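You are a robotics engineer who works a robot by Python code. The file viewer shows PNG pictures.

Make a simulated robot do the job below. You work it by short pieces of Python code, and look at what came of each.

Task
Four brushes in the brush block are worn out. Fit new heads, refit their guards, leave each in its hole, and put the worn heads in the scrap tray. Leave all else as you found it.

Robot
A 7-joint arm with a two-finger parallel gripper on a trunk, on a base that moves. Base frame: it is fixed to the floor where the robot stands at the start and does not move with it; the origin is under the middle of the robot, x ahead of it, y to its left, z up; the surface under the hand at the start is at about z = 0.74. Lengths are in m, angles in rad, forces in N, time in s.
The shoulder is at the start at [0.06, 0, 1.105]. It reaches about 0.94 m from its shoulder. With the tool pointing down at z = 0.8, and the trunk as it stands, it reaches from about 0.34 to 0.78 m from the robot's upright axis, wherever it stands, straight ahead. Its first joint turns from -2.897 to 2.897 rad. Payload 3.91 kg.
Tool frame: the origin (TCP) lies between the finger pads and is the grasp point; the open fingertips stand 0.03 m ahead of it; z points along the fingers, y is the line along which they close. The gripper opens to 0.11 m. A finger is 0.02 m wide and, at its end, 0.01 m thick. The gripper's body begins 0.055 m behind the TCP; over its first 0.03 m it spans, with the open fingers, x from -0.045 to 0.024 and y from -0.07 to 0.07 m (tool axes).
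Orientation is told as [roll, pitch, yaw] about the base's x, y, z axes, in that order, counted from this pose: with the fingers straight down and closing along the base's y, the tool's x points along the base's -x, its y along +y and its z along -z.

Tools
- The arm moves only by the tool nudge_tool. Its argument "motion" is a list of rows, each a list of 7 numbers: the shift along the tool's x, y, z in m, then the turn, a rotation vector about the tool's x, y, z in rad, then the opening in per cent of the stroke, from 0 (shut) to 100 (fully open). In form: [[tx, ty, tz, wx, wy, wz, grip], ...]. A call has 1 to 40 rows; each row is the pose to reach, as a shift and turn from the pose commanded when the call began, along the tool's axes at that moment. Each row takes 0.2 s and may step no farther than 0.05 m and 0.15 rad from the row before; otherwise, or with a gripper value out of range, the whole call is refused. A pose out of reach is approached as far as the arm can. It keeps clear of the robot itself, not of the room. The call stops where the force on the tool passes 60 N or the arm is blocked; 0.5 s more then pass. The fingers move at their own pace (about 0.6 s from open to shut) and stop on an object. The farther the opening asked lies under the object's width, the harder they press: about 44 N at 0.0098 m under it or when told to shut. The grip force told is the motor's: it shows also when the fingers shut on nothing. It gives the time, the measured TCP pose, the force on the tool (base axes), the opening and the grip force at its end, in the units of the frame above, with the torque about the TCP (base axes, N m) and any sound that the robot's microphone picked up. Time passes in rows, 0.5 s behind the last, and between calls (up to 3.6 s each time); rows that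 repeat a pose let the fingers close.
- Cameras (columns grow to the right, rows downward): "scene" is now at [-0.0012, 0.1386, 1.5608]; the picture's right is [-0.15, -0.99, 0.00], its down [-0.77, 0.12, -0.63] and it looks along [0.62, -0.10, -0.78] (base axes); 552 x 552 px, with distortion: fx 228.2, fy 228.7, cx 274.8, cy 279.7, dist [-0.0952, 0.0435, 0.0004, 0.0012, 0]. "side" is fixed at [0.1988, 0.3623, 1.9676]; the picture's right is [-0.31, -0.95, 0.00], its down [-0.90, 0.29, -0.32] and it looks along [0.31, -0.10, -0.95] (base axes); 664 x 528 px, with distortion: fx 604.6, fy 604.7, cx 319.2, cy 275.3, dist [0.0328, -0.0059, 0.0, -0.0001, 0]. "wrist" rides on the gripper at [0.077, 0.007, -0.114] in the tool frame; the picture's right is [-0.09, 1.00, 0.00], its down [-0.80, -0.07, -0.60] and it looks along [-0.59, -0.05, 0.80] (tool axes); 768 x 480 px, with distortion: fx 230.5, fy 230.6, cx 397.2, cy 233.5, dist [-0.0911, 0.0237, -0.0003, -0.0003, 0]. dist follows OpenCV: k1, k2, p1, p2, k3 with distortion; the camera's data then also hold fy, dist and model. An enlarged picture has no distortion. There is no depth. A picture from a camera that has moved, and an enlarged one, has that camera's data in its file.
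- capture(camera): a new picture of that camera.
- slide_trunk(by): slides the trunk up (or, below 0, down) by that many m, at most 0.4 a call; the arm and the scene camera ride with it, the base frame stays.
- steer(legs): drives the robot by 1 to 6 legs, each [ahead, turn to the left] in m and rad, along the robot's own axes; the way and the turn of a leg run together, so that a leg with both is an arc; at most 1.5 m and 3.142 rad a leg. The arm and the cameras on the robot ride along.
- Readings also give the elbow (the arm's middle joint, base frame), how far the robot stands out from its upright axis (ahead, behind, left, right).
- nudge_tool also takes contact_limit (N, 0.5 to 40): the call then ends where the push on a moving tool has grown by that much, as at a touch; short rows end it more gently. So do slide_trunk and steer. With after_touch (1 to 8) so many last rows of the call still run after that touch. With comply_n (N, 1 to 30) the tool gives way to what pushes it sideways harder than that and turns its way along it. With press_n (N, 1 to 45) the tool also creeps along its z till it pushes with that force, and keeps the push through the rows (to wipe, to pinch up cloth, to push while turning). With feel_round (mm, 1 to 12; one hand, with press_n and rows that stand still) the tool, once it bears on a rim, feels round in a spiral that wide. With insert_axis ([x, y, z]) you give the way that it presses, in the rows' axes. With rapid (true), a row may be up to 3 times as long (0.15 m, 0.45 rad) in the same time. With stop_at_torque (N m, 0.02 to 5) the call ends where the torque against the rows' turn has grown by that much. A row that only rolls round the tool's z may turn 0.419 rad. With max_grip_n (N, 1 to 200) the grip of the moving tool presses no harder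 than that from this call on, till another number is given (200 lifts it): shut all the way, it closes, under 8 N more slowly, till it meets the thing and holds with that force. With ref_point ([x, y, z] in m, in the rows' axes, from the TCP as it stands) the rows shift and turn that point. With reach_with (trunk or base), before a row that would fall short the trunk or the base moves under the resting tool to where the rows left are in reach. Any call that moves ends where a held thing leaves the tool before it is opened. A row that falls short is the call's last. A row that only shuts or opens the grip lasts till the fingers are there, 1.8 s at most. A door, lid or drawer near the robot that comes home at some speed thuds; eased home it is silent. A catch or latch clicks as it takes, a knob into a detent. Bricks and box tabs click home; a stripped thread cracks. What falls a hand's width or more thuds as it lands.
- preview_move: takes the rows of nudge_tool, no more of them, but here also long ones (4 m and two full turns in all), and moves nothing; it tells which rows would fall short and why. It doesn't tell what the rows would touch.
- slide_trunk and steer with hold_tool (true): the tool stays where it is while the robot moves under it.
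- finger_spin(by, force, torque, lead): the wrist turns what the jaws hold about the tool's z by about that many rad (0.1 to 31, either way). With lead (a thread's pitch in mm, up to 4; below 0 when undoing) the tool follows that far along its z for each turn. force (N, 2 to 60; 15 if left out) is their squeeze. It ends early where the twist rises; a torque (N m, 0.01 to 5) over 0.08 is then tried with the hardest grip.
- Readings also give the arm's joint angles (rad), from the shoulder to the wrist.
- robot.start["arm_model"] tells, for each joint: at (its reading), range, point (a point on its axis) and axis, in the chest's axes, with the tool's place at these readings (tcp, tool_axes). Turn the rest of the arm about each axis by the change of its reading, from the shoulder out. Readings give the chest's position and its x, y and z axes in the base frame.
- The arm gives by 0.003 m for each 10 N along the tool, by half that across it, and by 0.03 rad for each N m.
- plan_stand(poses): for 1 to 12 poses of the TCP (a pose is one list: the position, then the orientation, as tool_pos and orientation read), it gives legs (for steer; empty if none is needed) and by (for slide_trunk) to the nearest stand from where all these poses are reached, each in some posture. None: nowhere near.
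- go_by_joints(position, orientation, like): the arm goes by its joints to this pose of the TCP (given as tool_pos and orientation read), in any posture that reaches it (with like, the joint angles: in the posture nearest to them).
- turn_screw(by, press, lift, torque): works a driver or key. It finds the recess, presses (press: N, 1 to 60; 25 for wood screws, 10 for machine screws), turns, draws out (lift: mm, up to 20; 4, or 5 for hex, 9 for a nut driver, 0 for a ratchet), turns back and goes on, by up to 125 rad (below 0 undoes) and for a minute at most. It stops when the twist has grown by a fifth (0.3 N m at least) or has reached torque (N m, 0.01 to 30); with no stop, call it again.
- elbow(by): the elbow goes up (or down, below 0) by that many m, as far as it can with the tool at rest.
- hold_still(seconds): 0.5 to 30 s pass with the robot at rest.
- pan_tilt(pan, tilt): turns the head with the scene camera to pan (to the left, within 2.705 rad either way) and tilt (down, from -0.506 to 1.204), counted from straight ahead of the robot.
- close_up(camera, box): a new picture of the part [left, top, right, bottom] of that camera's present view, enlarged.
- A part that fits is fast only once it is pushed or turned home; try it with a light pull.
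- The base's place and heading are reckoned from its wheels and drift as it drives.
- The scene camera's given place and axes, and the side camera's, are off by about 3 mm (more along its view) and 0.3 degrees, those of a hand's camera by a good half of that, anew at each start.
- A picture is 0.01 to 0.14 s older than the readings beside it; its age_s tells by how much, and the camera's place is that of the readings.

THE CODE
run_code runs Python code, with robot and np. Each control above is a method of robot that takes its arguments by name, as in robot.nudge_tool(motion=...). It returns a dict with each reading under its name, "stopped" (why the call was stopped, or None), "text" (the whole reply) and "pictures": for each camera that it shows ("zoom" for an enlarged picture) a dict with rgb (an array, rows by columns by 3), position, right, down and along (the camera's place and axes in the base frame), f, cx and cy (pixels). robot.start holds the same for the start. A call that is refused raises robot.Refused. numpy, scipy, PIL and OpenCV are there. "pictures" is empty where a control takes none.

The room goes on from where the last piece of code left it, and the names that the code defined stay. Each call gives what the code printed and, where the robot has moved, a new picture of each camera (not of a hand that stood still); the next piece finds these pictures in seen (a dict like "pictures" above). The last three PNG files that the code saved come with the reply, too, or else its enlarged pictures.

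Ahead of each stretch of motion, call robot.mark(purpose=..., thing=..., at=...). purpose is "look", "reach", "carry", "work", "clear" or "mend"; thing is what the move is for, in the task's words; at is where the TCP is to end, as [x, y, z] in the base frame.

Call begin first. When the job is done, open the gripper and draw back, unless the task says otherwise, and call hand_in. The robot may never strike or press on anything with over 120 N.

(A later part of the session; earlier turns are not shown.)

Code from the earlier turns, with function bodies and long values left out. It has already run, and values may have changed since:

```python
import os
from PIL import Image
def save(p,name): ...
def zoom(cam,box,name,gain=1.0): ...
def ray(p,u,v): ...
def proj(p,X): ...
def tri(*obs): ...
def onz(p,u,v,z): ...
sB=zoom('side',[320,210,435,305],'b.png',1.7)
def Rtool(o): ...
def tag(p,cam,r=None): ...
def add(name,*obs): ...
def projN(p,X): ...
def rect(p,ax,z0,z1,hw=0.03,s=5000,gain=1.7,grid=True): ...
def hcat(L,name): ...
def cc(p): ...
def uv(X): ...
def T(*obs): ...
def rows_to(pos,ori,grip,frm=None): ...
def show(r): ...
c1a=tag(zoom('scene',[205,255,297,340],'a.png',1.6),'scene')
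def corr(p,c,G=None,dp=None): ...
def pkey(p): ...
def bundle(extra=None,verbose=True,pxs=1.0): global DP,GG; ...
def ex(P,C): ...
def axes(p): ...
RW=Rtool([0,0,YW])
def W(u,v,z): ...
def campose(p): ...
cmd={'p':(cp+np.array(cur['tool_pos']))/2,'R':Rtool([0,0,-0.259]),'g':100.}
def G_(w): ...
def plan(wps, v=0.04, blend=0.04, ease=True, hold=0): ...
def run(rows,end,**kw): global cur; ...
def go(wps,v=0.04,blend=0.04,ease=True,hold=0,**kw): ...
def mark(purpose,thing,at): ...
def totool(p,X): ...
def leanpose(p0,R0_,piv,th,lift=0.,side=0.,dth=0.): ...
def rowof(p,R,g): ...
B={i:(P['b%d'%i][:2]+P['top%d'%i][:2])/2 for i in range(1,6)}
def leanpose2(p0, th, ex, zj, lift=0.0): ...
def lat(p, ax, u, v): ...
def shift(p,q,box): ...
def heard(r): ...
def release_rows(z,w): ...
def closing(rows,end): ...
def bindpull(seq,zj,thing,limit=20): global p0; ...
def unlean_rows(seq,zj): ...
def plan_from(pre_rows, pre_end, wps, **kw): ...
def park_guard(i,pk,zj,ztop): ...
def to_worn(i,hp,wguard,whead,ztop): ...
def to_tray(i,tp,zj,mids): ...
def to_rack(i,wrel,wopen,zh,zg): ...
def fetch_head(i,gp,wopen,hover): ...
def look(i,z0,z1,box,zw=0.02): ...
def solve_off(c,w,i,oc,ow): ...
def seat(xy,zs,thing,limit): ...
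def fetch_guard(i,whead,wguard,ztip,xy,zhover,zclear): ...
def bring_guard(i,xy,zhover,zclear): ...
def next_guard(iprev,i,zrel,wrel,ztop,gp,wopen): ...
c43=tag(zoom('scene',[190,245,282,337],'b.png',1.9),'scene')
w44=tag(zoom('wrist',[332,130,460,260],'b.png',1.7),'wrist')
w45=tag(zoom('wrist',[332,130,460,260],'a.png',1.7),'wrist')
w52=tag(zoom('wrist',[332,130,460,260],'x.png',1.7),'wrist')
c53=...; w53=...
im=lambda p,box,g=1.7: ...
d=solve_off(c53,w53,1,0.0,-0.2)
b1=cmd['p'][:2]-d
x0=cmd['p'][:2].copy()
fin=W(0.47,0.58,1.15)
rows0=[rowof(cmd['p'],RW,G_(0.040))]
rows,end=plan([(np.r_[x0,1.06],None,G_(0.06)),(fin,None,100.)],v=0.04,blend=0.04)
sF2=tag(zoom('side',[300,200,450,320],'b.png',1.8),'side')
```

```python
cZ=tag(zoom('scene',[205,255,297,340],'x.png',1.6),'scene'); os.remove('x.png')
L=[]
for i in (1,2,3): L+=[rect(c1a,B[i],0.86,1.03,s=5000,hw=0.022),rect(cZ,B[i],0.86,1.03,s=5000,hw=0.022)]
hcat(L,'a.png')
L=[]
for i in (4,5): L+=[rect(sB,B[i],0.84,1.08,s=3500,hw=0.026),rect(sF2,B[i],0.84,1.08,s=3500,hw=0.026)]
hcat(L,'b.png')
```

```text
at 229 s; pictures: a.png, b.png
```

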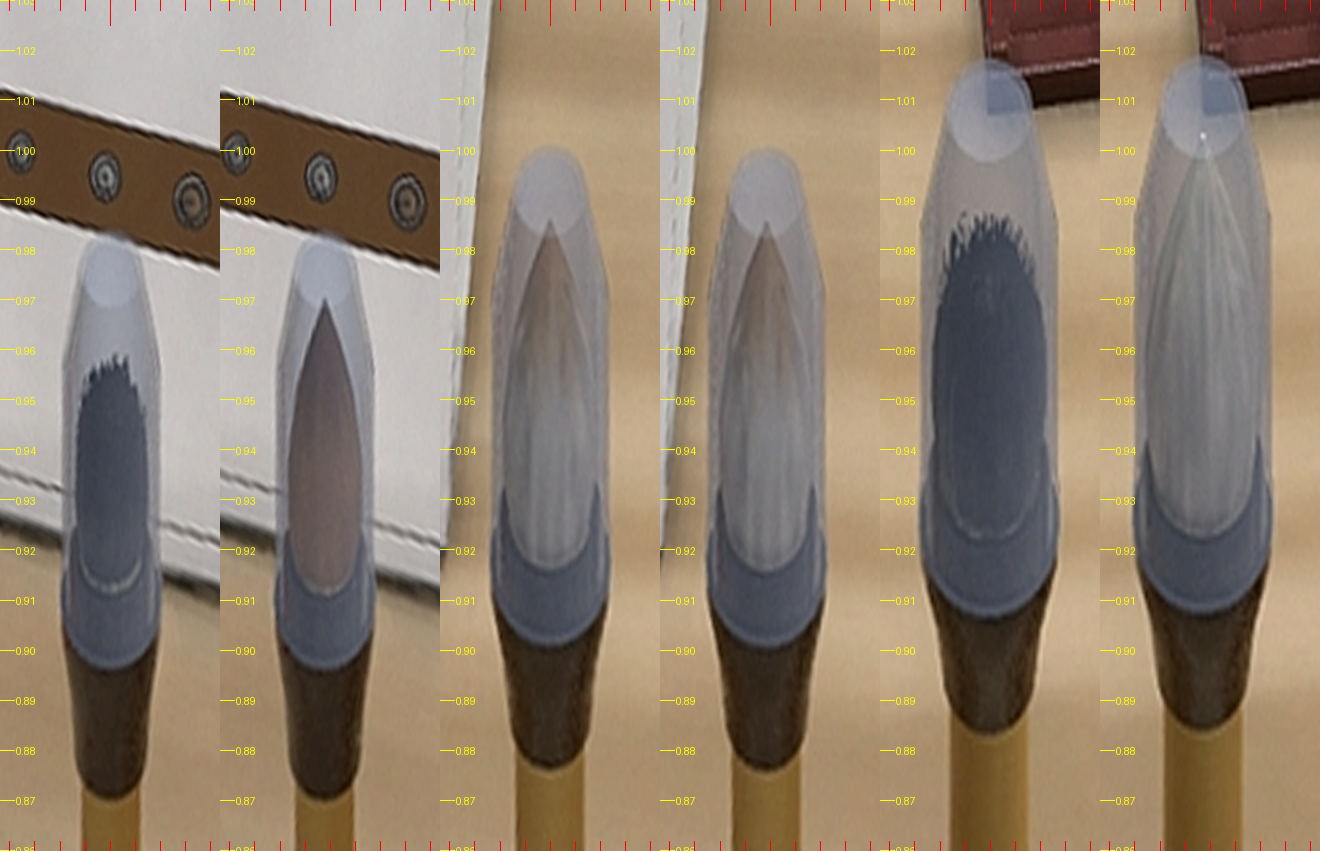

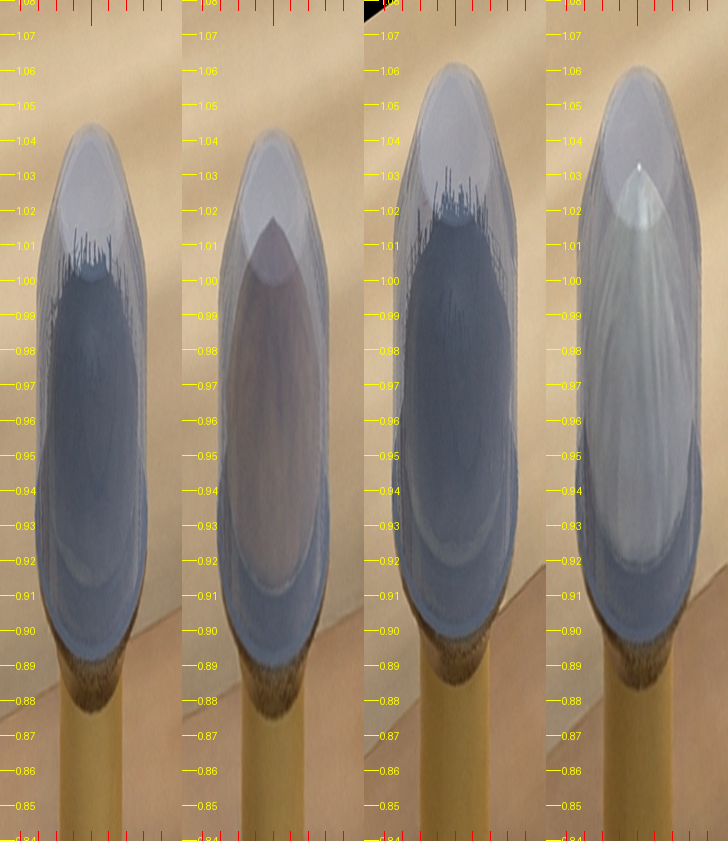

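Request:
hand_in()

```text
Handed in.
```

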